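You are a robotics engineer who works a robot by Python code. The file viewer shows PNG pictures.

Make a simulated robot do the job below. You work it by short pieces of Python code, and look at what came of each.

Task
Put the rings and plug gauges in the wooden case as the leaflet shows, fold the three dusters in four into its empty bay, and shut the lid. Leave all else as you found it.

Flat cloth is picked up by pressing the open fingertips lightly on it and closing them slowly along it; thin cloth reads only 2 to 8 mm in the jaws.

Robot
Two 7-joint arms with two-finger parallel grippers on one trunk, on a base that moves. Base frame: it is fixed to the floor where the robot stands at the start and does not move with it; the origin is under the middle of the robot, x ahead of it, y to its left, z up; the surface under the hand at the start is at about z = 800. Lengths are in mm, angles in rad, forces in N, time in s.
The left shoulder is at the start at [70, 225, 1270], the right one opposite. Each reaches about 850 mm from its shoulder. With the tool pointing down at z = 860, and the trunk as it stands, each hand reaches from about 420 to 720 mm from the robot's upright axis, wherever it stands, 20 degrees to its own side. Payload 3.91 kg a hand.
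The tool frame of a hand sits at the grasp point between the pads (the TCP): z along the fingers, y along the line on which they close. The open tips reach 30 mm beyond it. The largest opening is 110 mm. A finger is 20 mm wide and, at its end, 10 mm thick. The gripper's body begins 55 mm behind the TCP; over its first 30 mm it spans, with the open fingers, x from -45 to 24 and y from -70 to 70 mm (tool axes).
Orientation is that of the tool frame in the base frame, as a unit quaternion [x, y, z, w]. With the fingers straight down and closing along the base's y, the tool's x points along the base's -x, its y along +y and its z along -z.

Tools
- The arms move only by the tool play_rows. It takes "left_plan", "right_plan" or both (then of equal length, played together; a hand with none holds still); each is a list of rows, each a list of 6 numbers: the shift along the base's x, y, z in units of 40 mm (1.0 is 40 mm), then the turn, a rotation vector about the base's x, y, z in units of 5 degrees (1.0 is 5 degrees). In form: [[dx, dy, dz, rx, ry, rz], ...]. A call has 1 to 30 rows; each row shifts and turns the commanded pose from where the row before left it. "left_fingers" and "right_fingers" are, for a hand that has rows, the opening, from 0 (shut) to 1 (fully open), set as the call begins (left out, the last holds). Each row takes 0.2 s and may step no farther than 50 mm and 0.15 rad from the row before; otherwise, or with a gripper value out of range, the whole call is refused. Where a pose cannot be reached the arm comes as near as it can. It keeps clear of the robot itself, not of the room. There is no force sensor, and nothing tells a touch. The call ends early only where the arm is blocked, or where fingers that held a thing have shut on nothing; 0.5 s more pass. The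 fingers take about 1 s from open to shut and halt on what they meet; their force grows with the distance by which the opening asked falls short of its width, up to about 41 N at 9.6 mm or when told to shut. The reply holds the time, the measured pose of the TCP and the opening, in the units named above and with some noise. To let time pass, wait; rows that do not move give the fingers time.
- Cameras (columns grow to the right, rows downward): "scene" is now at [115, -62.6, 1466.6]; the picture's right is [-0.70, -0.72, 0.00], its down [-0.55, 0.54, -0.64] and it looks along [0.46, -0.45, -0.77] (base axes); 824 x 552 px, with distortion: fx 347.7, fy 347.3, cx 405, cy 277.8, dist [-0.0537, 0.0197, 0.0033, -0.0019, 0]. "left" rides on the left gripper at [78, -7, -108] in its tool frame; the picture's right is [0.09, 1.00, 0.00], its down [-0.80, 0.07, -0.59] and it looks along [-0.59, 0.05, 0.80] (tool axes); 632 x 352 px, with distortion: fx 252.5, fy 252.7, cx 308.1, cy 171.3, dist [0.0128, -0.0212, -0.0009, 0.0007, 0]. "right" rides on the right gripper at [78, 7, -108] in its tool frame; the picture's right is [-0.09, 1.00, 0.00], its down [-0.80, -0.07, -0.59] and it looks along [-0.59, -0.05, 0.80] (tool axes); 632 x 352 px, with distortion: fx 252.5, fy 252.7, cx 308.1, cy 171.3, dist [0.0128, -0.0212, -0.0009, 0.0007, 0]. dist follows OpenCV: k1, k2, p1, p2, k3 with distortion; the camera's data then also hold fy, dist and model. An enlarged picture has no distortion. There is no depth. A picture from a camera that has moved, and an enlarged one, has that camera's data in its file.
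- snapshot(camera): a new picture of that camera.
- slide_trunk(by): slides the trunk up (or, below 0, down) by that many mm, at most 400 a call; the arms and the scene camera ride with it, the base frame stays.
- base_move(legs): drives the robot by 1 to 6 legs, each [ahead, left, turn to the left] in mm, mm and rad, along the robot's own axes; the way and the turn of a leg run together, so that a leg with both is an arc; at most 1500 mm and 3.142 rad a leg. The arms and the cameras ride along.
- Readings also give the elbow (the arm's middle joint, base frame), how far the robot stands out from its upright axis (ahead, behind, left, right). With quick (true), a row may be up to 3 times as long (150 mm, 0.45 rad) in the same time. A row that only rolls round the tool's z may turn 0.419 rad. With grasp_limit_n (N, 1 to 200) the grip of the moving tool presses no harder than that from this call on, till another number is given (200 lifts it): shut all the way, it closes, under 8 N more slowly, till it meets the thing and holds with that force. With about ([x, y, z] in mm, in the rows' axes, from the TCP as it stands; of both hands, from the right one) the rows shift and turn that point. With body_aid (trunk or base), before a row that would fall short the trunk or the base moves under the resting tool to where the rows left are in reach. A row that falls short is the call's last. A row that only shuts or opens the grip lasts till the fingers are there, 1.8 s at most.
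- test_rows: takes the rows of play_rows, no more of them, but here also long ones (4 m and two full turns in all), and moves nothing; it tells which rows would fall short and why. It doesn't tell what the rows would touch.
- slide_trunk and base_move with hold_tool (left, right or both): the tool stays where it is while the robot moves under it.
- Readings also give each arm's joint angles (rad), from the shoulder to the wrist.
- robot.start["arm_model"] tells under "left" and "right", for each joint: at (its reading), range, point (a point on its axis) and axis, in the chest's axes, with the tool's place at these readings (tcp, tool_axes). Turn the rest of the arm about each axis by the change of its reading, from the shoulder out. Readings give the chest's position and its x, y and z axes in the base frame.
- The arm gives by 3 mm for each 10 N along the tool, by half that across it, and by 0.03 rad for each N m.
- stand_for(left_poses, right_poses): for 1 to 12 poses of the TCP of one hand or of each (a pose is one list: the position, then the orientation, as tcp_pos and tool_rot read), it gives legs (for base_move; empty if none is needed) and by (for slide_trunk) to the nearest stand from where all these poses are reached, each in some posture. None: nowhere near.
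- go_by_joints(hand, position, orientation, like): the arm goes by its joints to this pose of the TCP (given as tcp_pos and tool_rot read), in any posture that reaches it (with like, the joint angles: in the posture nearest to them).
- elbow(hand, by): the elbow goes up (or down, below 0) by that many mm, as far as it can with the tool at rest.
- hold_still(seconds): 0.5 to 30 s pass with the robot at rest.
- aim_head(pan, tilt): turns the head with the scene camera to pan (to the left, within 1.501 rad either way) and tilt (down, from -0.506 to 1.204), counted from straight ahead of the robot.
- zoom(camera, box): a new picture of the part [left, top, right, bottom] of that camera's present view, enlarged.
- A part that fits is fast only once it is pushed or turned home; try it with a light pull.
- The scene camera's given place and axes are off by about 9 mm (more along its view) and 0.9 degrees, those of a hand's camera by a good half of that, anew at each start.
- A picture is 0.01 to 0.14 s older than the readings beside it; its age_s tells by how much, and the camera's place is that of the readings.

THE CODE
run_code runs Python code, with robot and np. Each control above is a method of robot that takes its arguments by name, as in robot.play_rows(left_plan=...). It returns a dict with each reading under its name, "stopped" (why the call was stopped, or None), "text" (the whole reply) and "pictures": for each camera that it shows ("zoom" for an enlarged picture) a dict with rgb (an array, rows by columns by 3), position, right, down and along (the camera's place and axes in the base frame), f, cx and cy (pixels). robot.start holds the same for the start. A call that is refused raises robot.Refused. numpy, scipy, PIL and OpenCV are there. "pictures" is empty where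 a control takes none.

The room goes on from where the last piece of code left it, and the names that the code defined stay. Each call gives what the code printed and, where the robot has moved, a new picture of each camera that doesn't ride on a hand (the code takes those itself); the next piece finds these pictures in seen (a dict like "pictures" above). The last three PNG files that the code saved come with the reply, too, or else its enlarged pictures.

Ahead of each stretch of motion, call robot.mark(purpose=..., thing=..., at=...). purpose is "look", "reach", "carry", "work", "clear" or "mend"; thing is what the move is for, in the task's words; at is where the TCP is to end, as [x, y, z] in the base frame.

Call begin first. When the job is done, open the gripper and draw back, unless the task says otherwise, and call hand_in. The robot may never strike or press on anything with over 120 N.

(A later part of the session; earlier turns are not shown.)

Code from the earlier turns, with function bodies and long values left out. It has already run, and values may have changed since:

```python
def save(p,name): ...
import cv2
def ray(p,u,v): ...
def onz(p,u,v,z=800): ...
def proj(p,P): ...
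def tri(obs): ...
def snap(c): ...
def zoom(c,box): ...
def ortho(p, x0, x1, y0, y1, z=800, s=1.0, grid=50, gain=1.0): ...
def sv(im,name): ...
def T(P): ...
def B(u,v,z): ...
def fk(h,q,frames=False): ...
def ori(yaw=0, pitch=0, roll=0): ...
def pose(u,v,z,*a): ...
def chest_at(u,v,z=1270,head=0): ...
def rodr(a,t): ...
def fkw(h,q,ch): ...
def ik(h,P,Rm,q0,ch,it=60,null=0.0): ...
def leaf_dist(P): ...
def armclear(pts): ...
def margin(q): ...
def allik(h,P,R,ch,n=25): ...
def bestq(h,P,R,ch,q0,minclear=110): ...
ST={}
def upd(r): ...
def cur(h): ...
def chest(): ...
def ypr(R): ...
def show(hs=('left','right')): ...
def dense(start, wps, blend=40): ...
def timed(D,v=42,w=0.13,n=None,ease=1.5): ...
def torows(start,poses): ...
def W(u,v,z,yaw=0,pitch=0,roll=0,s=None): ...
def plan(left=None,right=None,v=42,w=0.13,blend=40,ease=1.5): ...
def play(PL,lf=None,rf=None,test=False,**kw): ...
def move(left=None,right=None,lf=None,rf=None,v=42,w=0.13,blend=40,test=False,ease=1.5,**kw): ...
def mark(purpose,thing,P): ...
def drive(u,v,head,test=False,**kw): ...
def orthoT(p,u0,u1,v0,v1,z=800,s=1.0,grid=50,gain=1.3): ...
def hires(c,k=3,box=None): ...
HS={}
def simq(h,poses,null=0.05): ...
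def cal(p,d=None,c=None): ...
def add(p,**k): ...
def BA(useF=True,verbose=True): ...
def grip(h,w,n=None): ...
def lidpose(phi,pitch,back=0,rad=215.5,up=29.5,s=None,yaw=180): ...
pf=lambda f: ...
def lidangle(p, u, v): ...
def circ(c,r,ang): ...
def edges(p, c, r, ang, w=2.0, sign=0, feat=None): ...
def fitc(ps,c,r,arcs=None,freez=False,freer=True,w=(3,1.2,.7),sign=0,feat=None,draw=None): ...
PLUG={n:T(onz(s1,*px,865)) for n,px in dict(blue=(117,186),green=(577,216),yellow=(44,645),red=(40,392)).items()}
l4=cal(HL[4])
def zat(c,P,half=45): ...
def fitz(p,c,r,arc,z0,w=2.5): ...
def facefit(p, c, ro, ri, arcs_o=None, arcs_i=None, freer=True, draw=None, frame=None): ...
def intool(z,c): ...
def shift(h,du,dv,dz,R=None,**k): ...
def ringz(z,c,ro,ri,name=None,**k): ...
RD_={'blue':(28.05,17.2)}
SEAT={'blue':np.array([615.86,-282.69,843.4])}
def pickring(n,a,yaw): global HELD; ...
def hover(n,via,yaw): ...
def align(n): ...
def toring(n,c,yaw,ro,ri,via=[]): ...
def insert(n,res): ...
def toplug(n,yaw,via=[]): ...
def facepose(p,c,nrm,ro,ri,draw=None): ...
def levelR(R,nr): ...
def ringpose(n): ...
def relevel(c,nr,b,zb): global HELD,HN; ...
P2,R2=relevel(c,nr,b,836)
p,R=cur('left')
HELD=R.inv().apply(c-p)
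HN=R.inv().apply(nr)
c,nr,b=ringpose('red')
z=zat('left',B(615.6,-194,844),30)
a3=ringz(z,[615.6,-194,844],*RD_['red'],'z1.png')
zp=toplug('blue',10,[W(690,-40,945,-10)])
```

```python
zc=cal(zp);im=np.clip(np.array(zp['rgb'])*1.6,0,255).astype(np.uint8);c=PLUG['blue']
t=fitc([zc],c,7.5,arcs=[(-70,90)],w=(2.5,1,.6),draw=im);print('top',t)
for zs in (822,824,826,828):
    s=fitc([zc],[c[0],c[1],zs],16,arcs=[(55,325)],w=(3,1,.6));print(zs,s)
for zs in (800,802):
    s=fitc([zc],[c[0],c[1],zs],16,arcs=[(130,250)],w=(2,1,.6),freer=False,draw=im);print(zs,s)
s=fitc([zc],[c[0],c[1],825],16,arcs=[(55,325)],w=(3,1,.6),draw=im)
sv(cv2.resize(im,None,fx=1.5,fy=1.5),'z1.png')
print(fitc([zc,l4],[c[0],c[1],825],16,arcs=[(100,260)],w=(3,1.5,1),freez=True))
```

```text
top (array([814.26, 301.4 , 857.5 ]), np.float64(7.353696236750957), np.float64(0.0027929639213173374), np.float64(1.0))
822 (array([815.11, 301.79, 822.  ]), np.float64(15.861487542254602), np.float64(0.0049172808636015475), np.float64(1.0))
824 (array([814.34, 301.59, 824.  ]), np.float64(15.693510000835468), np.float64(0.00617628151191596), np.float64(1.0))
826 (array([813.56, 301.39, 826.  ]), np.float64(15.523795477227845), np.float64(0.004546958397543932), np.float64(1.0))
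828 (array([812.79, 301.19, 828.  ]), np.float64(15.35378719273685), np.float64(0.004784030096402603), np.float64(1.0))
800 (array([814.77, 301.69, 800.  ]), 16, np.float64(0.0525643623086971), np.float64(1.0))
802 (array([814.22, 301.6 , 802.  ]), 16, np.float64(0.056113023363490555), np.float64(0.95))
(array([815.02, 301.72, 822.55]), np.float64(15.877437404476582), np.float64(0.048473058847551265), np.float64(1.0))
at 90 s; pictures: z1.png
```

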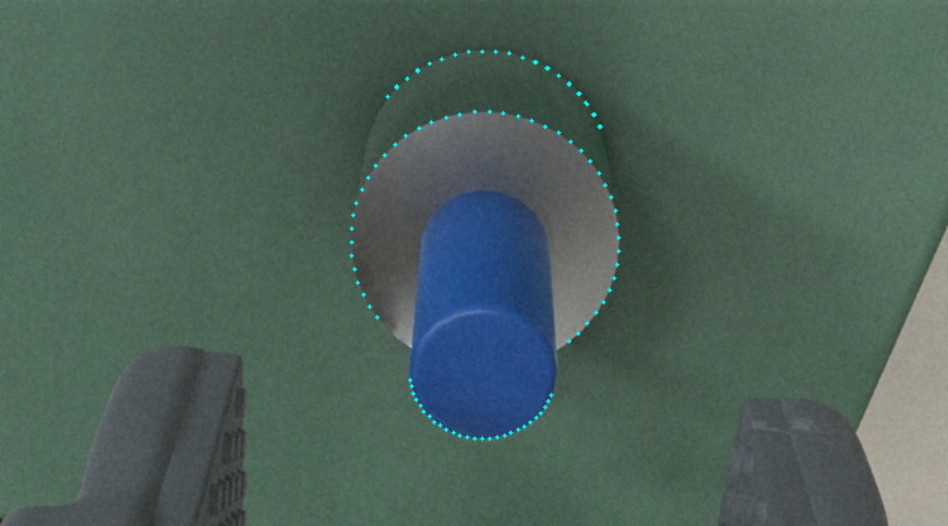

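```python
PR={'blue':15.7};ZG={}
def plugfit(z,c,z0,n,name=None,im=None):
    # z0: height of the plug's foot
    zc=cal(z);yaw=ypr(z['tcp'][1])[0];r=PR[n]
    if im is None:im=np.clip(np.array(z['rgb'])*1.6,0,255).astype(np.uint8)
    t=fitc([zc],[c[0],c[1],z0+57.5],7.35,arcs=[(yaw-65,yaw+66)],w=(2,1,.5),freer=False,draw=im)
    ha=48 if r>10 else 55
    s=fitc([zc],[t[0][0],t[0][1],z0+24],r,arcs=[(yaw+180-ha,yaw+181+ha)],w=(1.0,.6,.4),freer=False,draw=im,sign=-1)
    f=fitc([zc],[s[0][0],s[0][1],z0+1],r,arcs=[(yaw+180-50,yaw+181+50)],w=(1.0,.6,.4),freer=False,draw=im)
    if name:sv(cv2.resize(im,None,fx=1.5,fy=1.5),name)
    print('top',t[0],t[3],'shoulder',s[0],s[3],'foot',f[0],f[3]);return t,s,f
def pickplug(n,c,yaw):
    global HELD
    move(left=[W(c[0],c[1],862,yaw)],v=20,lf=36);grip('left',0,30);show(['left'])
    z=zat('left',B(c[0],c[1],828),28);t,s,f=plugfit(z,c,800,n,'z1.png')
    HELD=intool(z,[s[0][0],s[0][1],800]);print('foot in tool',HELD)
    return 12<ST['left_opening']<16.5
def hoverplug(n,via,yaw):
    pk=SEAT[n];p,R=cur('left');R2=ori(yaw);o=T(R2.apply(HELD))
    wl=[(np.r_[p[:2],965],R)]+via+[W(pk[0]-o[0],pk[1]-o[1],965,yaw),W(pk[0]-o[0],pk[1]-o[1],932,yaw,s=22)]
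    PL=plan(left=wl,v=40,blend=40);t=play(PL,test=True)
    mark('carry',n+' plug gauge',B(pk[0],pk[1],886))
    if 'every row' in t:
        play(PL);show(['left']);return alignplug(n)
def alignplug(n,half=100):
    p,R=cur('left');yaw=ypr(R)[0];F=T(p+R.apply(HELD));z=zat('left',B(F[0],F[1],F[2]+12),37 if n in('blue','green') else 33);zc=cal(z)
    im=np.clip(np.array(z['rgb'])*1.6,0,255).astype(np.uint8)
    t,s,f=plugfit(z,F,F[2],n,im=im)
    ro,ri=RD_[n];hi=60 if F[2]>860 else 0
    a=facefit(zc,[SEAT[n][0],SEAT[n][1],844],ro,ri if hi else None,arcs_o=[(yaw+180-half,yaw+180+half)],arcs_i=[(yaw+180-hi,yaw+180+hi)] if hi else [],freer=False,draw=im)
    sv(cv2.resize(im,None,fx=1.5,fy=1.5),'z2.png')
    print('kin foot',F,'ring',a,'shift by shoulder',a[0][:2]-s[0][:2],'by foot',a[0][:2]-f[0][:2]);return a,t,s,f,F
if pickplug('blue',[814.3,301.5],10): res=hoverplug('blue',[W(670,-60,970,-18)],-32)
```

```text
left uvz [813.5 299.7 862.7] ypr [10.1  0.  -0.2] open 14.3 q [ 1.37  0.95 -2.17  0.46 -1.05  0.6   1.71] elbow [ 566.  155. 1222.]
t 93.4 stopped None chest [ 212.2 -227.6 1269.1] head -14.3
top [814.11 299.46 857.5 ] 1.0 shoulder [814.06 299.42 824.  ] 1.0 foot [813.7  299.26 801.  ] 1.0
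foot in tool [-0.52 -0.15 62.7 ]
test 21 rows: every row is in reach
left uvz [ 615.1 -282.2  932.3] ypr [-31.8   0.    0.3] open 14.3 q [ 1.68  0.36 -1.93  1.85 -1.24  0.    2.74] elbow [ 631.  -11. 1293.]
t 98.7 stopped None chest [ 212.1 -230.1 1269.3] head -14.3
top [ 615.71 -282.4   927.1 ] 1.0 shoulder [ 615.76 -282.19  893.6 ] 1.0 foot [ 615.33 -281.92  870.6 ] 1.0
kin foot [ 615.67 -282.34  869.6 ] ring (array([ 615.68, -281.98,  844.  ]), 28.05, 17.2, 0.89) shift by shoulder [-0.08  0.21] by foot [ 0.35 -0.06]
at 99 s; pictures: scene, z1.png, z2.png
```

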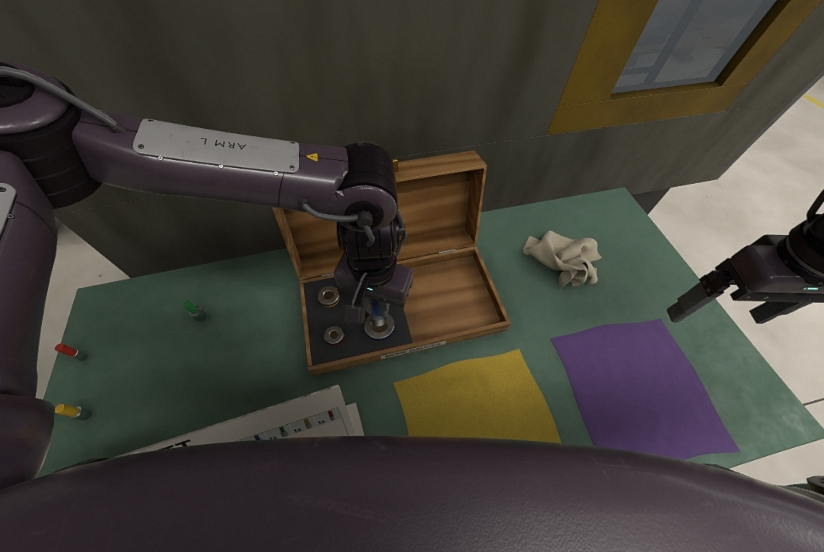

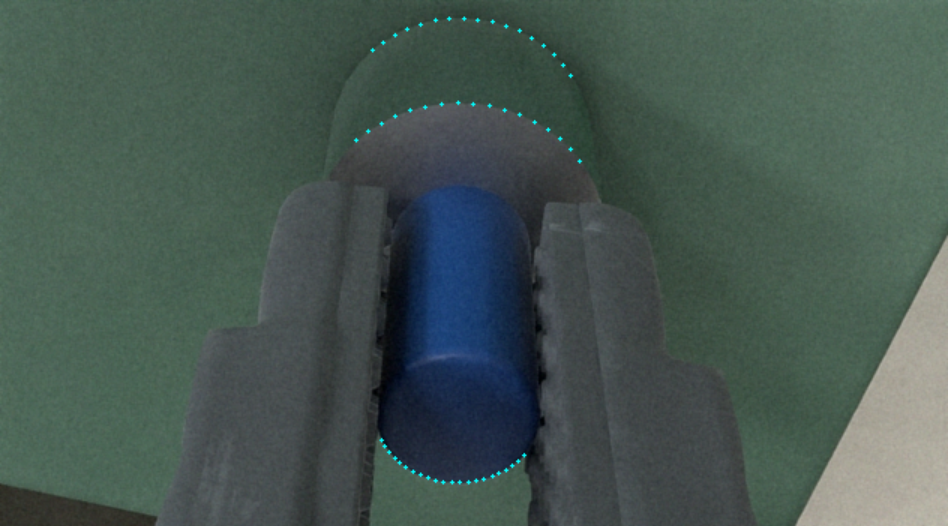

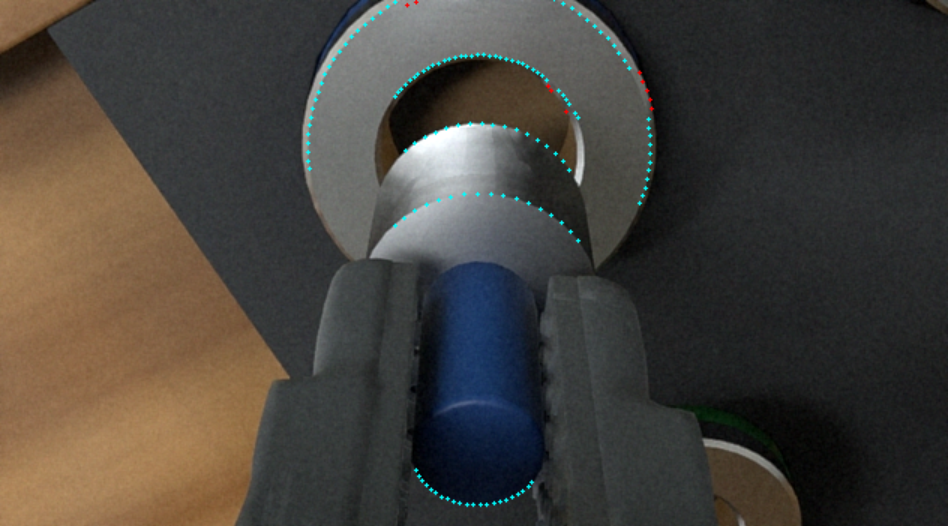

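```python
def dsh(res):
    a,t,s,f,F=res;return a[0][:2]-(s[0][:2]+f[0][:2])/2
d=dsh(res);shift('left',d[0],d[1],847-res[4][2],v=10);show(['left'])
res=alignplug('blue')
def insplug(n,res):
    d=dsh(res);p,R=cur('left');z0=res[4][2]
    move(left=[(p+B(d[0],d[1],min(-.3,846-z0)),R,2.5),(p+B(d[0],d[1],840-z0),R,3.5),(p+B(d[0],d[1],824.2-z0),R,6)],blend=0,ease=1);show(['left'])
    p,R=cur('left');F=T(p+R.apply(HELD));z=zat('left',B(F[0],F[1],F[2]+30),30);t,s,f=plugfit(z,F,F[2],n,'z1.png');print(F,t[0][:2]-F[:2])
    ok=F[2]<825.5 and np.linalg.norm(t[0][:2]-F[:2])<0.8
    return ok
if np.linalg.norm(dsh(res))<1.2: ok=insplug('blue',res);print(ok)
```

```text
left uvz [ 615.7 -281.8  909.4] ypr [-31.8   0.    0.3] open 14.3 q [ 1.63  0.35 -1.96  1.82 -1.2  -0.04  2.72] elbow [ 632.  -15. 1279.]
t 99.8 stopped None chest [ 212.2 -230.1 1269.3] head -14.3
top [ 616.24 -282.14  904.2 ] 1.0 shoulder [ 615.64 -282.22  870.7 ] 1.0 foot [ 615.93 -281.68  847.7 ] 1.0
kin foot [ 616.2 -282.   846.7] ring (array([ 615.34, -282.41,  844.  ]), 28.05, None, 0.82) shift by shoulder [-0.3  -0.19] by foot [-0.59 -0.73]
left uvz [ 615.5 -282.2  886.8] ypr [-31.8   0.    0.3] open 14.3 q [ 1.6   0.33 -2.    1.78 -1.16 -0.06  2.7 ] elbow [ 632.  -21. 1270.]
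t 101.3 stopped None chest [ 212.1 -230.2 1269.9] head -14.3
top [ 615.94 -282.52  881.6 ] 1.0 shoulder [ 616.04 -282.33  848.1 ] 1.0 foot [ 616.06 -282.89  825.1 ] 1.0
[ 615.98 -282.36  824.1 ] [-0.04 -0.16]
True
at 101 s; pictures: scene, z2.png, z1.png
```

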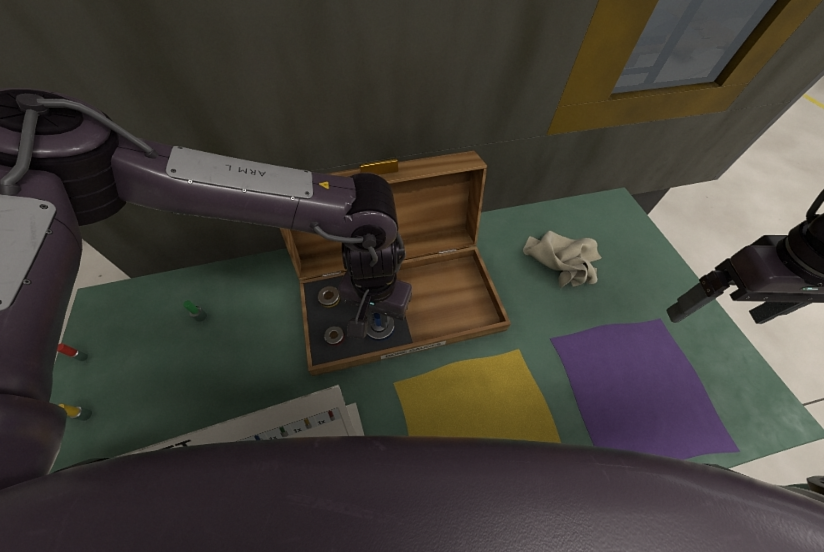

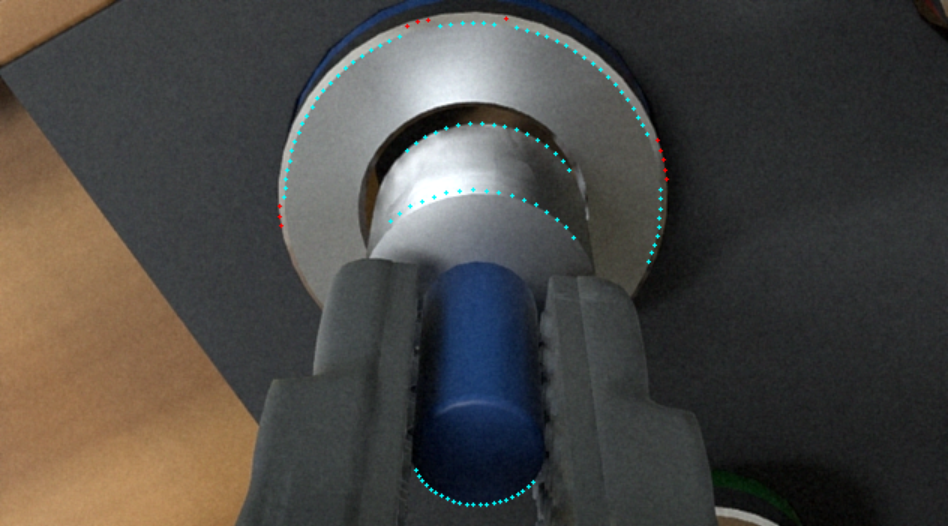

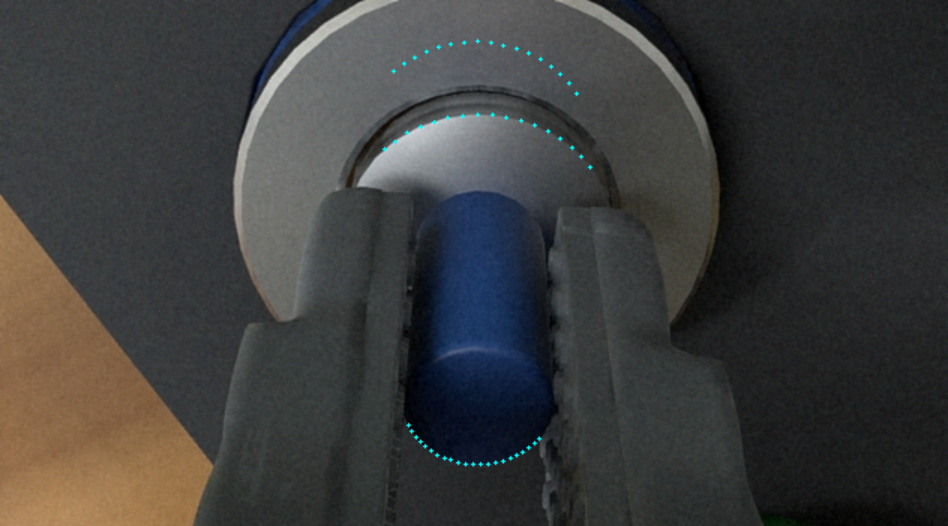

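```python
def relplug(n):
    p,R=cur('left');F=T(p+R.apply(HELD));mark('clear',n+' plug gauge',p+[0,0,60]);grip('left',36)
    z=zat('left',B(F[0],F[1],F[2]+30),30);t,s,f=plugfit(z,F,F[2],n,'z0.png');print('after release',t[0][:2]-F[:2])
def toplug(n,yaw,via=[]):
    c=PLUG[n];p,R=cur('left');mark('reach',n+' plug gauge',B(c[0],c[1],862))
    PL=plan(left=[(np.r_[p[:2],955],R)]+via+[W(c[0],c[1],945,yaw),W(c[0],c[1],905,yaw,s=25)],blend=32);t=play(PL,test=True)
    if 'every row' not in t:return
    play(PL,lf=40);show(['left'])
    z=zat('left',B(c[0],c[1],830),30);zc=cal(z);im=np.clip(np.array(z['rgb'])*1.6,0,255).astype(np.uint8)
    t=fitc([zc],[c[0],c[1],857.5],7.35,arcs=[(yaw-80,yaw+81)],w=(3,1,.6),draw=im);r0=RD_[n][1]-1.5
    s=fitc([zc],[t[0][0],t[0][1],824],r0,arcs=[(yaw+180-75,yaw+181+75)],w=(1.2,.7,.5),draw=im,sign=-1);print('top',t,'shoulder',s,r0)
    sv(cv2.resize(im,None,fx=1.5,fy=1.5),'z3.png');PR[n]=r0;return t,s
def dsh(res):
    a,t,s,f,F=res;return a[0][:2]-np.median([t[0][:2],s[0][:2],f[0][:2],F[:2]],0)
def hoverplug(n,via,yaw):
    pk=SEAT[n];p,R=cur('left');R2=ori(yaw);o=T(R2.apply(HELD));u,v=pk[0]-o[0],pk[1]-o[1]
    wl=[(np.r_[p[:2],970],R)]+via+[W(u,v,970,yaw),W(u,v,935,yaw,s=22),W(u,v,850-o[2],yaw,s=12)]
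    PL=plan(left=wl,v=40,blend=40);t=play(PL,test=True)
    mark('carry',n+' plug gauge',B(pk[0],pk[1],886))
    if 'every row' in t:
        play(PL);show(['left']);return alignplug(n)
relplug('blue')
t,s=toplug('green',-5,[W(660,-110,960,-20)])
if t[3]>.9 and np.linalg.norm(t[0][:2]-s[0][:2])<1.5:
    if pickplug('green',t[0],-5): res=hoverplug('green',[W(690,-90,975,-8)],-10)
```

```text
top [ 616.11 -281.98  881.6 ] 1.0 shoulder [ 616.   -282.07  848.1 ] 1.0 foot [ 616.44 -281.03  825.1 ] 1.0
after release [0.13 0.38]
test 14 rows: every row is in reach
left uvz [740.5  78.6 905.2] ypr [-5.1  0.2 -0.1] open 40.6 q [ 1.78  1.24 -2.16  1.65 -1.16  0.04  2.12] elbow [ 509.  215. 1282.]
t 106.0 stopped None chest [ 211.9 -227.9 1269.5] head -14.3
top (array([742.32,  79.84, 857.5 ]), np.float64(7.391495219620074), np.float64(0.0051004823187987824), np.float64(1.0)) shoulder (array([742.36,  79.81, 824.  ]), np.float64(12.261048936234634), np.float64(0.0015153799918827815), np.float64(1.0)) 12.177312757625911
left uvz [742.6  80.1 861.9] ypr [-5.1 -0.1 -0.1] open 14.3 q [ 1.66  1.18 -2.17  1.56 -1.05  0.04  2.11] elbow [ 524.  205. 1270.]
t 108.5 stopped None chest [ 211.7 -228.  1269.6] head -14.3
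top [742.6   80.04 857.5 ] 1.0 shoulder [742.5   79.98 824.  ] 1.0 foot [742.15  79.95 801.  ] 1.0
foot in tool [-0.01  0.03 61.9 ]
test 17 rows: every row is in reach
left uvz [ 706.8 -282.1  911.8] ypr [-10.1  -0.    0.2] open 14.3 q [ 1.64  0.32 -1.98  1.51 -1.19  0.08  2.83] elbow [ 632.  -23. 1282.]
t 113.1 stopped None chest [ 212.5 -230.  1270.2] head -14.3
top [ 706.69 -282.15  907.4 ] 1.0 shoulder [ 706.67 -282.07  873.9 ] 1.0 foot [ 706.33 -282.03  850.9 ] 1.0
kin foot [ 706.75 -281.86  849.9 ] ring (array([ 706.18, -281.6 ,  844.  ]), np.float64(23.9570855017036), None, 0.75) shift by shoulder [-0.49  0.48] by foot [-0.15  0.43]
at 113 s; pictures: scene, z3.png, z1.png, z2.png
```

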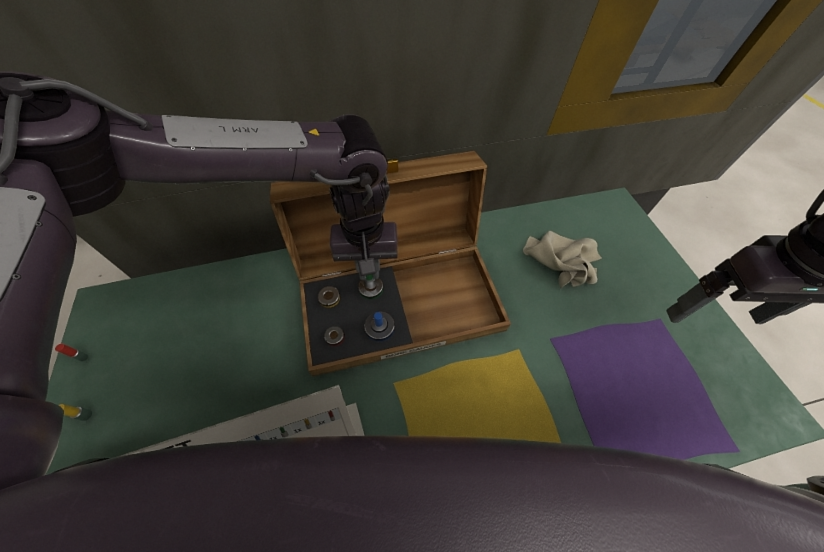

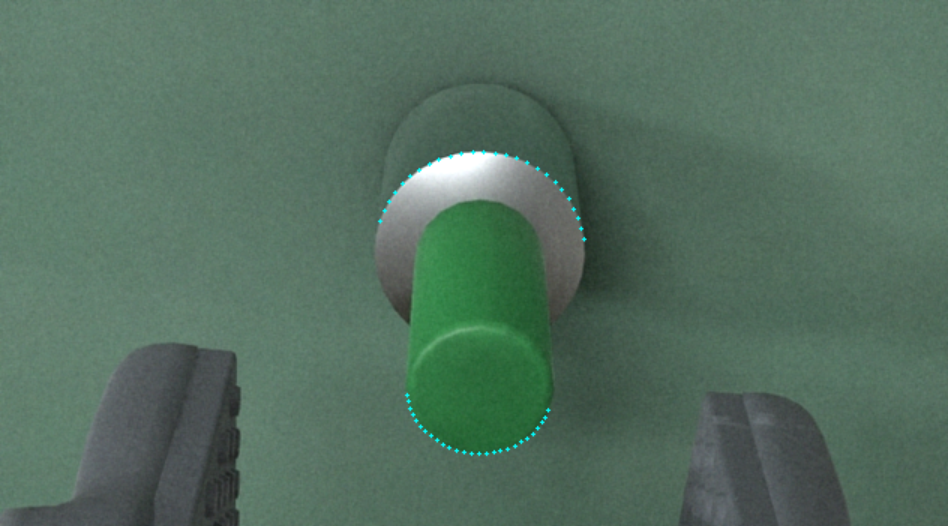

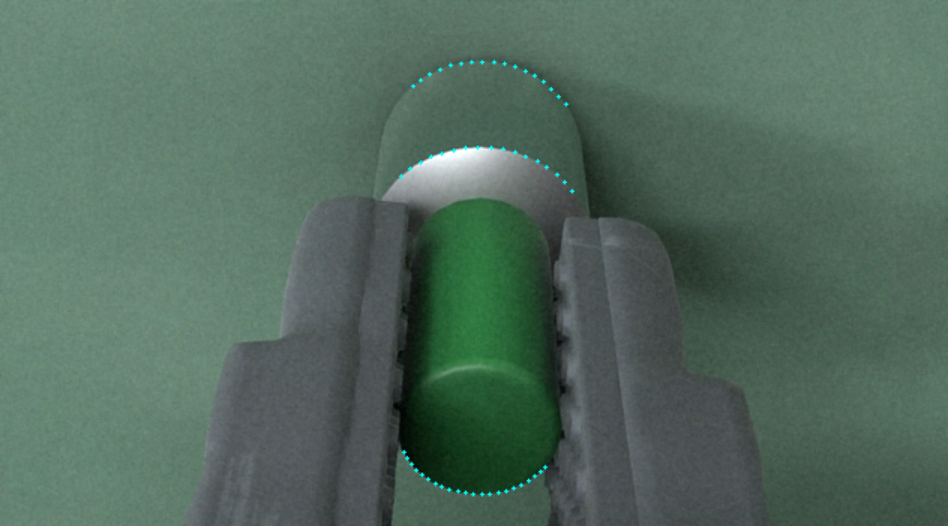

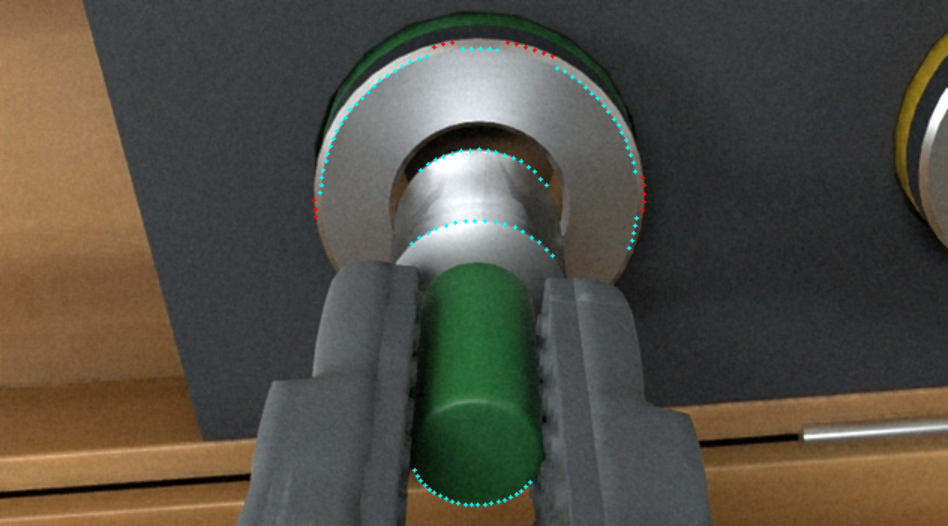

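```python
print(dsh(res))
if insplug('green',res):
    relplug('green')
    t,s=toplug('yellow',0,[W(680,-130,965,-8),W(640,150,955,0)])
    if t[3]>.9 and np.linalg.norm(t[0][:2]-s[0][:2])<1.5:
        if pickplug('yellow',t[0],0): res=hoverplug('yellow',[W(640,140,975,-2)],-5)
```

```text
[-0.5   0.45]
left uvz [ 705.9 -281.5  886. ] ypr [-10.1  -0.    0.2] open 14.3 q [ 1.59  0.31 -2.    1.47 -1.16  0.05  2.81] elbow [ 633.  -26. 1267.]
t 114.8 stopped None chest [ 212.4 -230.2 1270.2] head -14.3
top [ 706.67 -280.82  881.6 ] 0.9545454545454546 shoulder [ 705.75 -281.5   848.1 ] 1.0 foot [ 705.76 -281.79  825.1 ] 1.0
[ 705.87 -281.26  824.1 ] [0.8  0.44]
at 115 s; pictures: scene, z1.png
```

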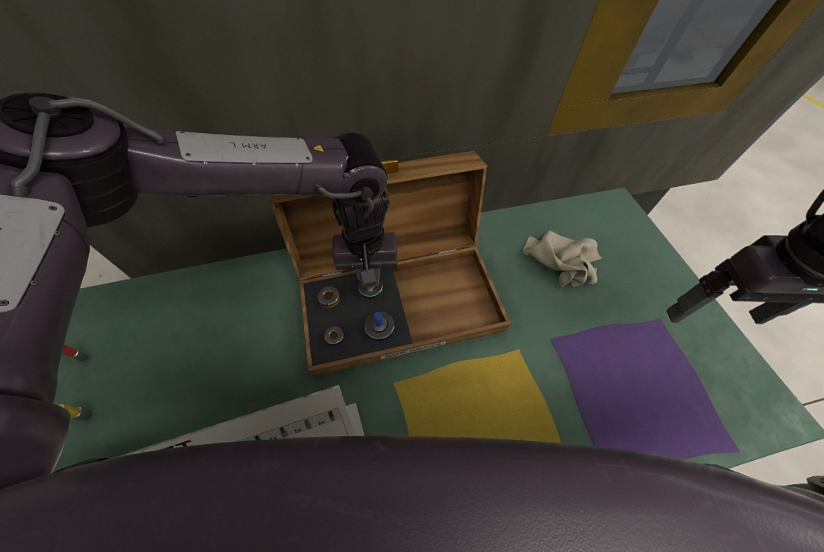

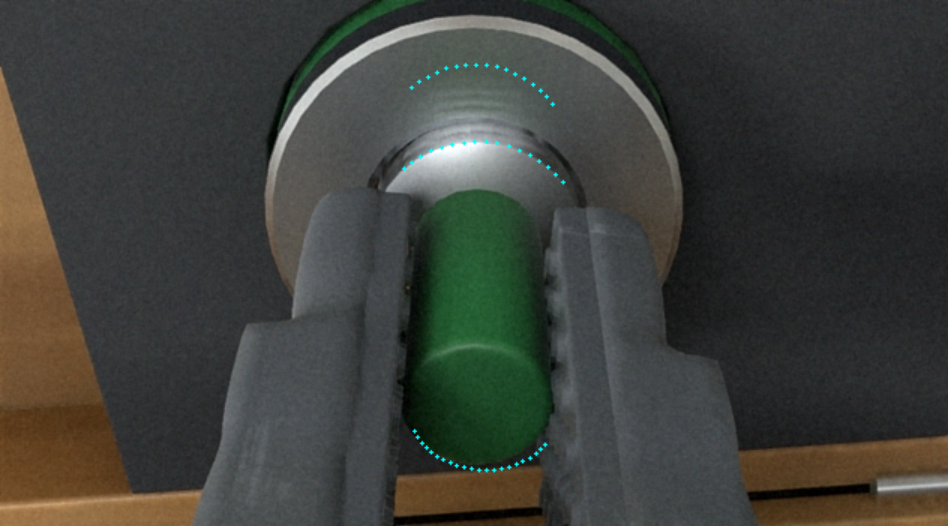

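```python
def insplug(n,res):
    d=dsh(res);p,R=cur('left');z0=res[4][2]
    move(left=[(p+B(d[0],d[1],min(-.3,846.5-z0)),R,2.5),(p+B(d[0],d[1],840-z0),R,3.5),(p+B(d[0],d[1],824.2-z0),R,6)],blend=0,ease=1);show(['left'])
    p,R=cur('left');F=T(p+R.apply(HELD));z=zat('left',B(F[0],F[1],F[2]+30),30);t,s,f=plugfit(z,F,F[2],n,'z0.png');print(F,t[0][:2]-F[:2],s[0][:2]-F[:2])
    return F[2]<825.5 and min(np.linalg.norm(t[0][:2]-F[:2]),np.linalg.norm(s[0][:2]-F[:2]))<0.6
relplug('green')
t,s=toplug('yellow',0,[W(680,-130,965,-8),W(640,150,955,0)])
if t[3]>.9 and np.linalg.norm(t[0][:2]-s[0][:2])<1.5:
    if pickplug('yellow',t[0],0): res=hoverplug('yellow',[W(640,140,975,-2)],-5)
```

```text
top [ 707.06 -280.41  881.6 ] 0.9090909090909091 shoulder [ 705.91 -281.28  848.1 ] 1.0 foot [ 705.9  -281.64  825.1 ] 1.0
after release [1.19 0.85]
test 18 rows: every row is in reach
left uvz [583.7 274.7 904.6] ypr [ 0.   0.  -0.3] open 40.2 q [ 1.28  1.92 -1.74  1.76 -1.12  0.02  1.66] elbow [ 324.  274. 1294.]
t 120.3 stopped None chest [ 210.8 -227.1 1272.9] head -14.3
top (array([584.28, 274.37, 857.5 ]), np.float64(7.385741356517626), np.float64(0.005187654511606521), np.float64(1.0)) shoulder (array([584.44, 274.35, 824.  ]), np.float64(9.758166941202495), np.float64(0.0021533630910752777), np.float64(1.0)) 9.676123502381676
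left uvz [584.7 273.8 862. ] ypr [ 0.  -0.3 -0. ] open 14.3 q [ 1.23  1.84 -1.84  1.7  -0.97  0.02  1.67] elbow [ 347.  273. 1288.]
t 122.7 stopped None chest [ 210.9 -226.9 1272.8] head -14.3
top [584.23 273.59 857.5 ] 1.0 shoulder [584.02 273.46 824.  ] 1.0 foot [583.62 273.4  801.  ] 1.0
foot in tool [ 0.27 -0.3  62.  ]
test 20 rows: left hand would fall short: row 16, 17, 18, 19 (row 16: joint 1, 2 at its end (1 is at the shoulder); short by 16.0 mm and 0.0 rad; another posture of the arm reaches the last pose; with body_aid the robot looks for a place from which the rows are in reach)
at 123 s; pictures: scene, z0.png, z3.png, z1.png
```

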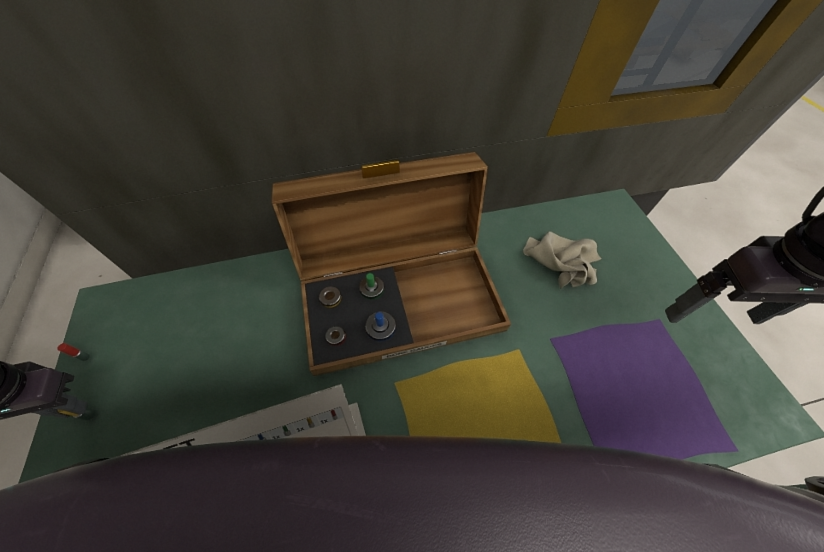

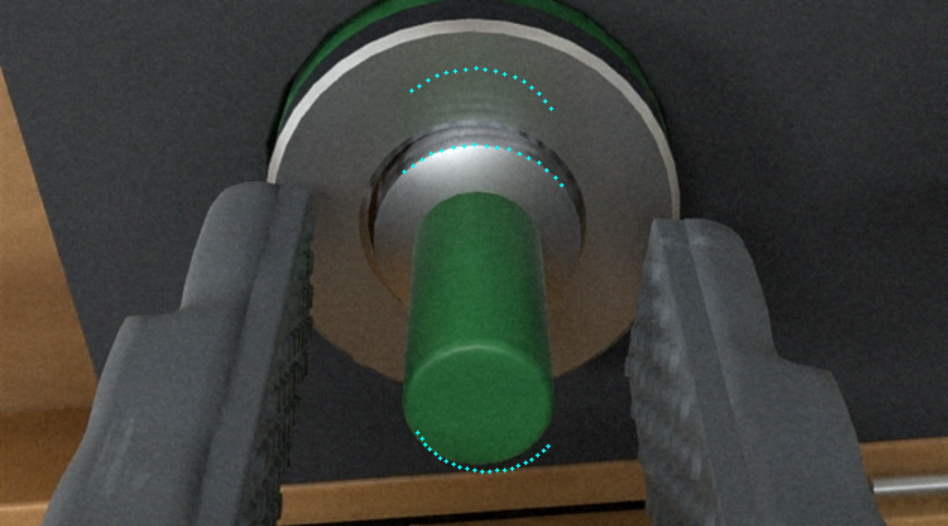

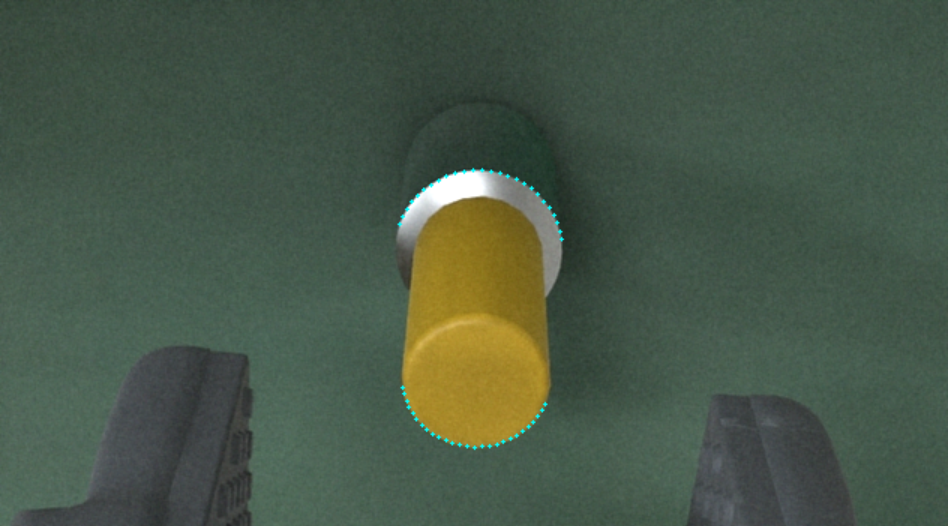

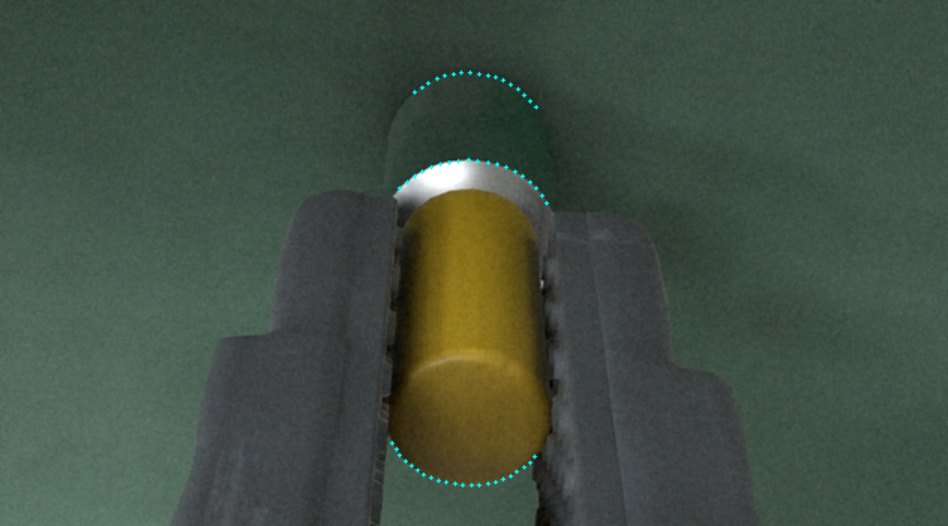

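```python
def hoverplug(n,via,yaw,z1=900,z2=945):
    pk=SEAT[n];p,R=cur('left');R2=ori(yaw);o=T(R2.apply(HELD));u,v=pk[0]-o[0],pk[1]-o[1]
    wl=[(np.r_[p[:2],z1],R)]+via+[W(u,v,z2,yaw),W(u,v,850-o[2],yaw,s=12)]
    PL=plan(left=wl,v=40,blend=40);t=play(PL,test=True)
    mark('carry',n+' plug gauge',B(pk[0],pk[1],886))
    if 'every row' in t:
        play(PL);show(['left']);return alignplug(n)
res=hoverplug('yellow',[W(680,170,905,-2),W(700,-70,945,-5)],-5,z1=890)
```

```text
test 18 rows: every row is in reach
left uvz [ 703.7 -193.5  912.1] ypr [-4.6  0.4  0.2] open 14.0 q [ 1.58  0.63 -1.89  1.71 -1.26 -0.04  2.81] elbow [ 618.   68. 1266.]
t 127.4 stopped None chest [ 212.3 -229.4 1268.2] head -14.3
top [ 703.15 -193.72  907.6 ] 1.0 shoulder [ 703.4  -193.69  874.1 ] 1.0 foot [ 703.19 -193.75  851.1 ] 1.0
kin foot [ 703.84 -193.6   850.1 ] ring (array([ 704.04, -194.1 ,  844.  ]), np.float64(20.49413877720625), None, 0.82) shift by shoulder [ 0.64 -0.4 ] by foot [ 0.85 -0.35]
at 127 s; pictures: scene, z2.png
```

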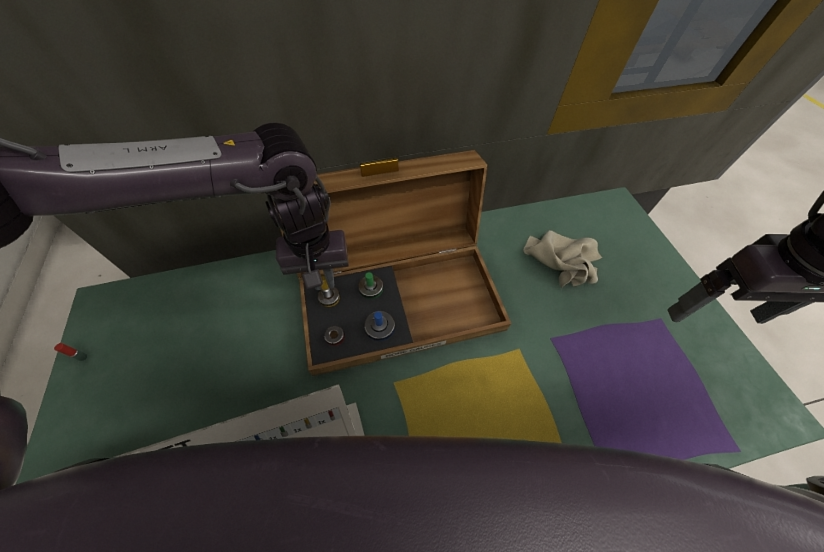

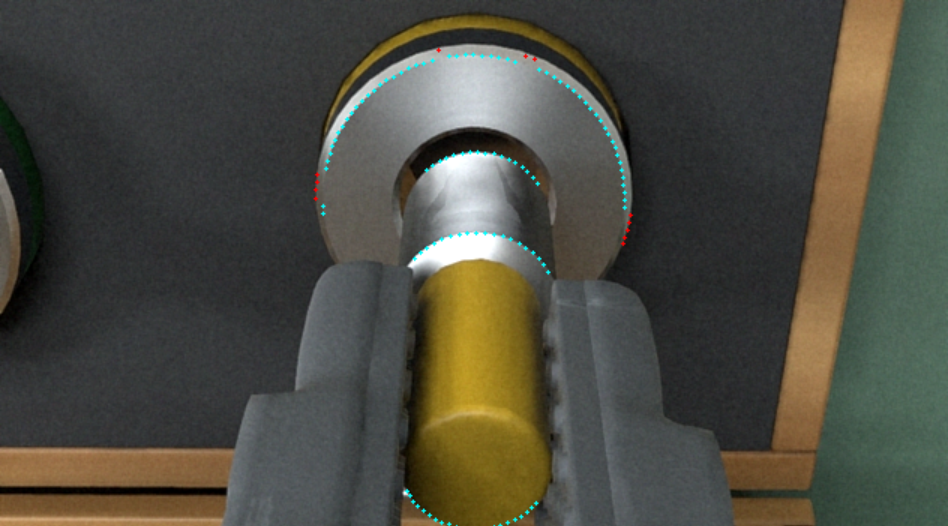

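```python
res[0][0][0]-=0.2;print(dsh(res))
if insplug('yellow',res):
    relplug('yellow')
    t,s=toplug('red',0,[W(700,0,950,-3)])
    if t[3]>.9 and np.linalg.norm(t[0][:2]-s[0][:2])<1.5:
        if pickplug('red',t[0],0): res=hoverplug('red',[W(690,150,910,-8),W(640,-70,945,-20)],-25,z1=890)
```

```text
[ 0.55 -0.39]
left uvz [ 704.6 -194.1  885.8] ypr [-4.7  0.4  0.2] open 14.0 q [ 1.54  0.61 -1.93  1.66 -1.2  -0.06  2.79] elbow [ 619.   61. 1256.]
t 129.1 stopped None chest [ 212.3 -229.4 1269.4] head -14.3
top [ 704.18 -194.12  881.3 ] 1.0 shoulder [ 704.22 -194.12  847.8 ] 1.0 foot [ 704.2  -194.88  824.8 ] 1.0
[ 704.82 -194.17  823.8 ] [-0.63  0.05] [-0.6   0.05]
at 129 s; pictures: scene, z0.png
```

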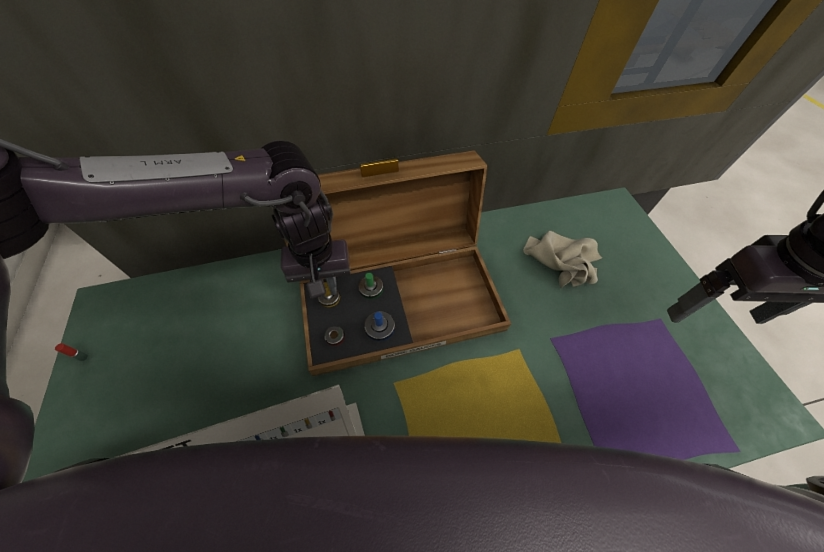

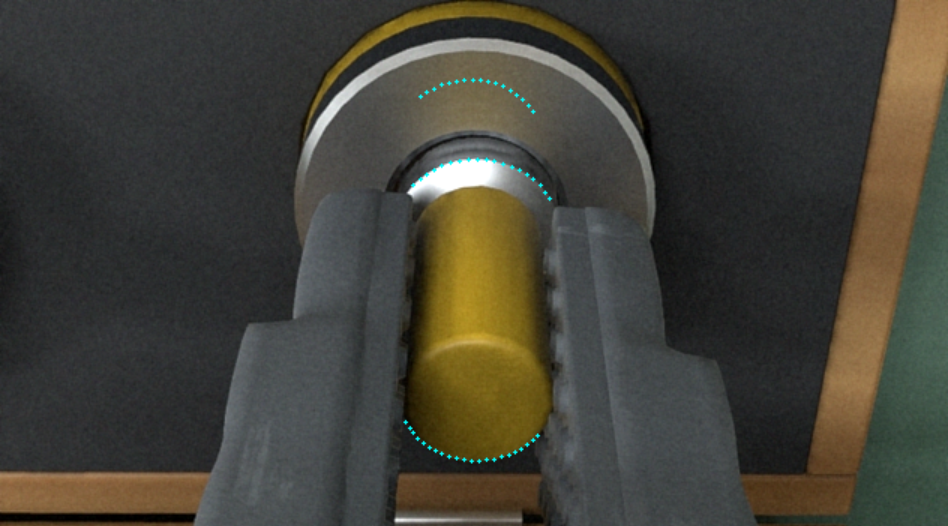

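```python
relplug('yellow')
t,s=toplug('red',0,[W(700,0,950,-3)])
if t[3]>.9 and np.linalg.norm(t[0][:2]-s[0][:2])<1.5:
    if pickplug('red',t[0],0): res=hoverplug('red',[W(690,150,910,-8),W(640,-70,945,-20)],-25,z1=890)
```

```text
top [ 704.74 -194.04  881.3 ] 1.0 shoulder [ 704.53 -194.09  847.8 ] 1.0 foot [ 704.35 -193.02  824.8 ] 1.0
after release [-0.08  0.13]
test 17 rows: every row is in reach
left uvz [703.4 306.2 905.5] ypr [-0.2  0.2  0. ] open 40.2 q [ 1.62  1.54 -1.98  1.24 -1.23  0.12  1.53] elbow [ 433.  256. 1263.]
t 134.2 stopped None chest [ 211.6 -227.  1269.3] head -14.3
top (array([704.16, 306.23, 857.5 ]), np.float64(7.361159872149007), np.float64(0.009447735765756526), np.float64(1.0)) shoulder (array([704.2 , 306.29, 824.  ]), np.float64(7.773670129229752), np.float64(0.001251817423638002), np.float64(1.0)) 7.676869579607413
left uvz [704.1 306.1 861.7] ypr [-0.1 -0.3 -0.2] open 14.0 q [ 1.5   1.47 -2.04  1.17 -1.07  0.2   1.58] elbow [ 452.  249. 1257.]
t 137.1 stopped None chest [ 211.7 -226.9 1269.2] head -14.3
top [704.31 305.87 857.5 ] 1.0 shoulder [704.19 305.84 824.  ] 1.0 foot [703.8  305.74 801.  ] 1.0
foot in tool [-0.47 -0.12 61.7 ]
test 18 rows: every row is in reach
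left uvz [ 616.2 -193.1  912.3] ypr [-24.7   0.2  -0.2] open 14.0 q [ 1.65  0.66 -1.99  2.03 -1.2  -0.11  2.72] elbow [ 614.   77. 1281.]
t 141.7 stopped None chest [ 212.  -229.4 1268.9] head -14.3
top [ 616.21 -193.12  908.1 ] 1.0 shoulder [ 616.54 -193.26  874.6 ] 1.0 foot [ 616.11 -193.42  851.6 ] 1.0
kin foot [ 616.65 -193.64  850.6 ] ring (array([ 614.11, -192.47,  844.  ]), np.float64(16.9874847623551), None, 0.61) shift by shoulder [-2.43  0.79] by foot [-2.01  0.95]
at 142 s; pictures: scene, z3.png, z1.png, z2.png
```

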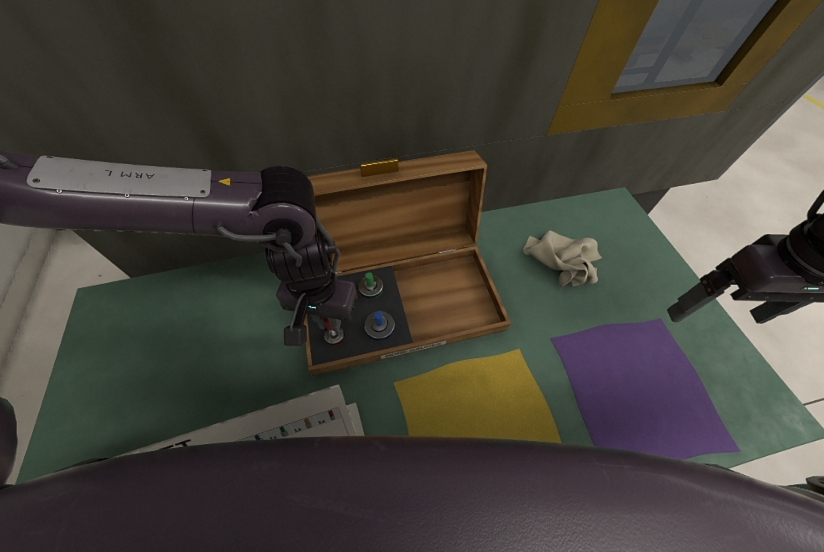

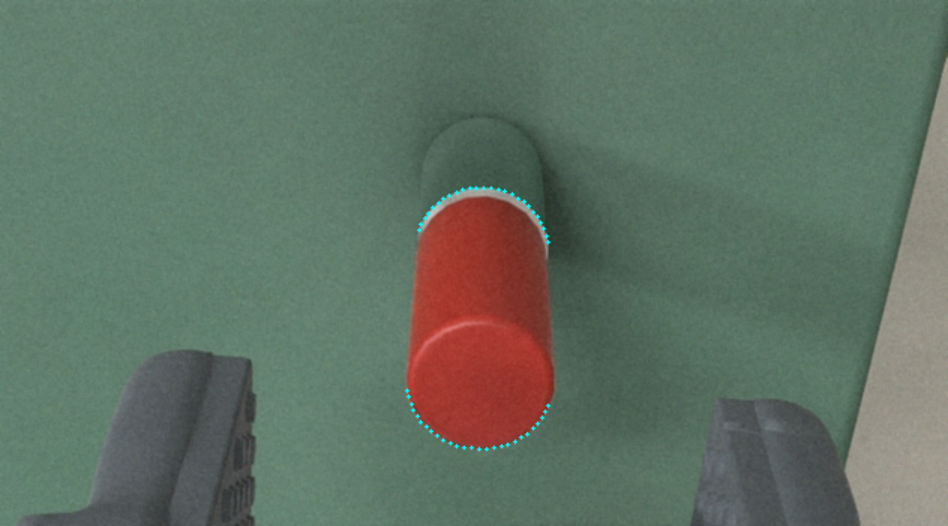

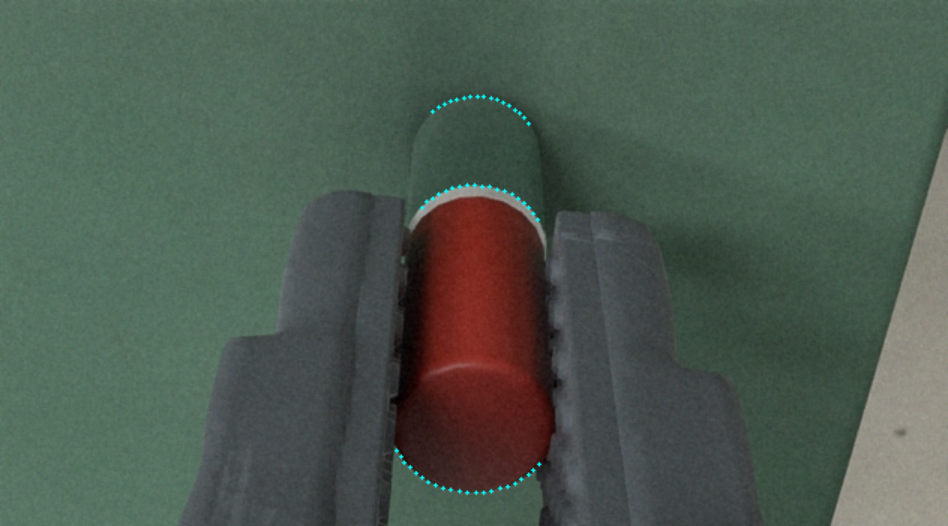

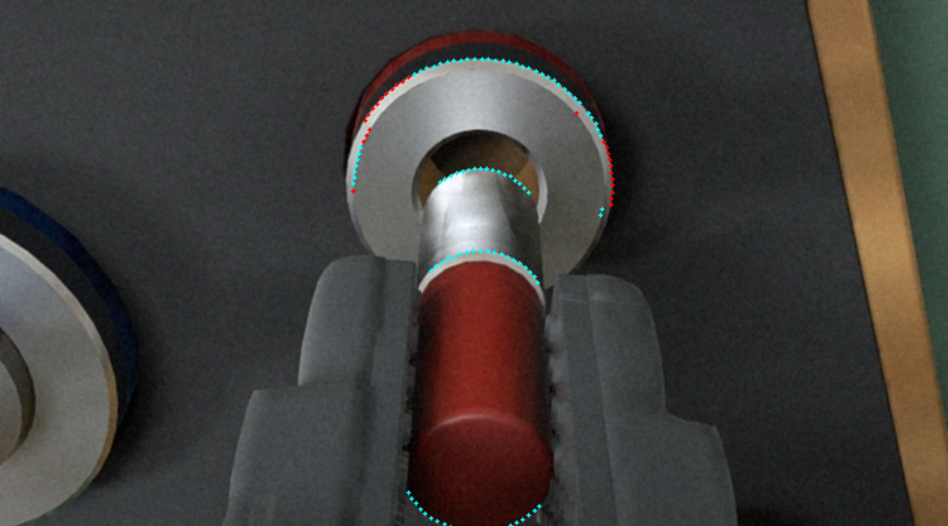

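```python
z=zat('left',B(615.6,-194,850),24);zc=cal(z);im=np.clip(np.array(z['rgb'])*1.4,0,255).astype(np.uint8)
o=fitc([zc],[615.4,-193.4,843],18.0,arcs=[(155-100,155+100)],w=(1.5,.8,.5),freer=False,sign=-1,draw=im)
i=fitc([zc],[615.4,-193.4,844],9.18,arcs=[(155-55,155+55)],w=(1.2,.7,.5),freer=False,sign=1,draw=im)
print(o,i);sv(cv2.resize(im,None,fx=1.5,fy=1.5),'z2.png')
```

```text
(array([ 615.36, -193.2 ,  843.  ]), 18.0, np.float64(0.048846515827303705), np.float64(1.0)) (array([ 615.44, -193.24,  844.  ]), 9.18, np.float64(0.008776693599861218), np.float64(1.0))
at 142 s; pictures: z2.png
```

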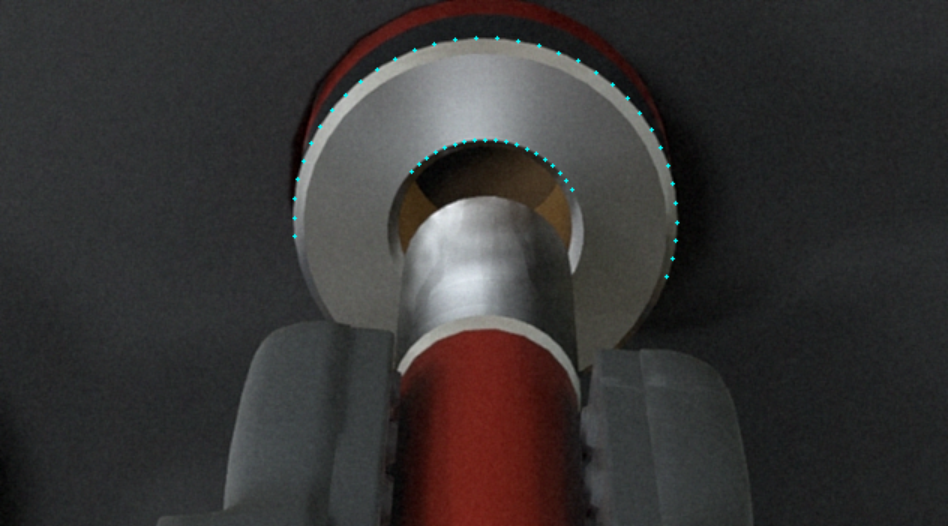

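```python
res[0][0][:2]=[615.35,-193.22];print(dsh(res))
ok=insplug('red',res);print(ok)
if ok: relplug('red')
HS[2]=hires('scene',3,[380,190,824,480]);save(HS[2],'s.png')
```

```text
[-1.02  0.12]
left uvz [ 614.9 -193.   885.7] ypr [-24.8   0.2  -0.2] open 14.0 q [ 1.59  0.64 -2.01  1.98 -1.16 -0.16  2.69] elbow [ 615.   72. 1265.]
t 143.6 stopped None chest [ 212.  -229.5 1268.9] head -14.3
top [ 614.95 -193.06  881.5 ] 1.0 shoulder [ 615.01 -193.23  848.  ] 1.0 foot [ 613.83 -193.38  825.  ] 1.0
[ 615.38 -193.55  824.  ] [-0.44  0.49] [-0.37  0.32]
True
top [ 615.41 -193.43  881.5 ] 1.0 shoulder [ 615.31 -193.49  848.  ] 1.0 foot [ 614.11 -193.08  825.  ] 1.0
after release [0.03 0.12]
at 144 s; pictures: scene, z0.png, s.png
```

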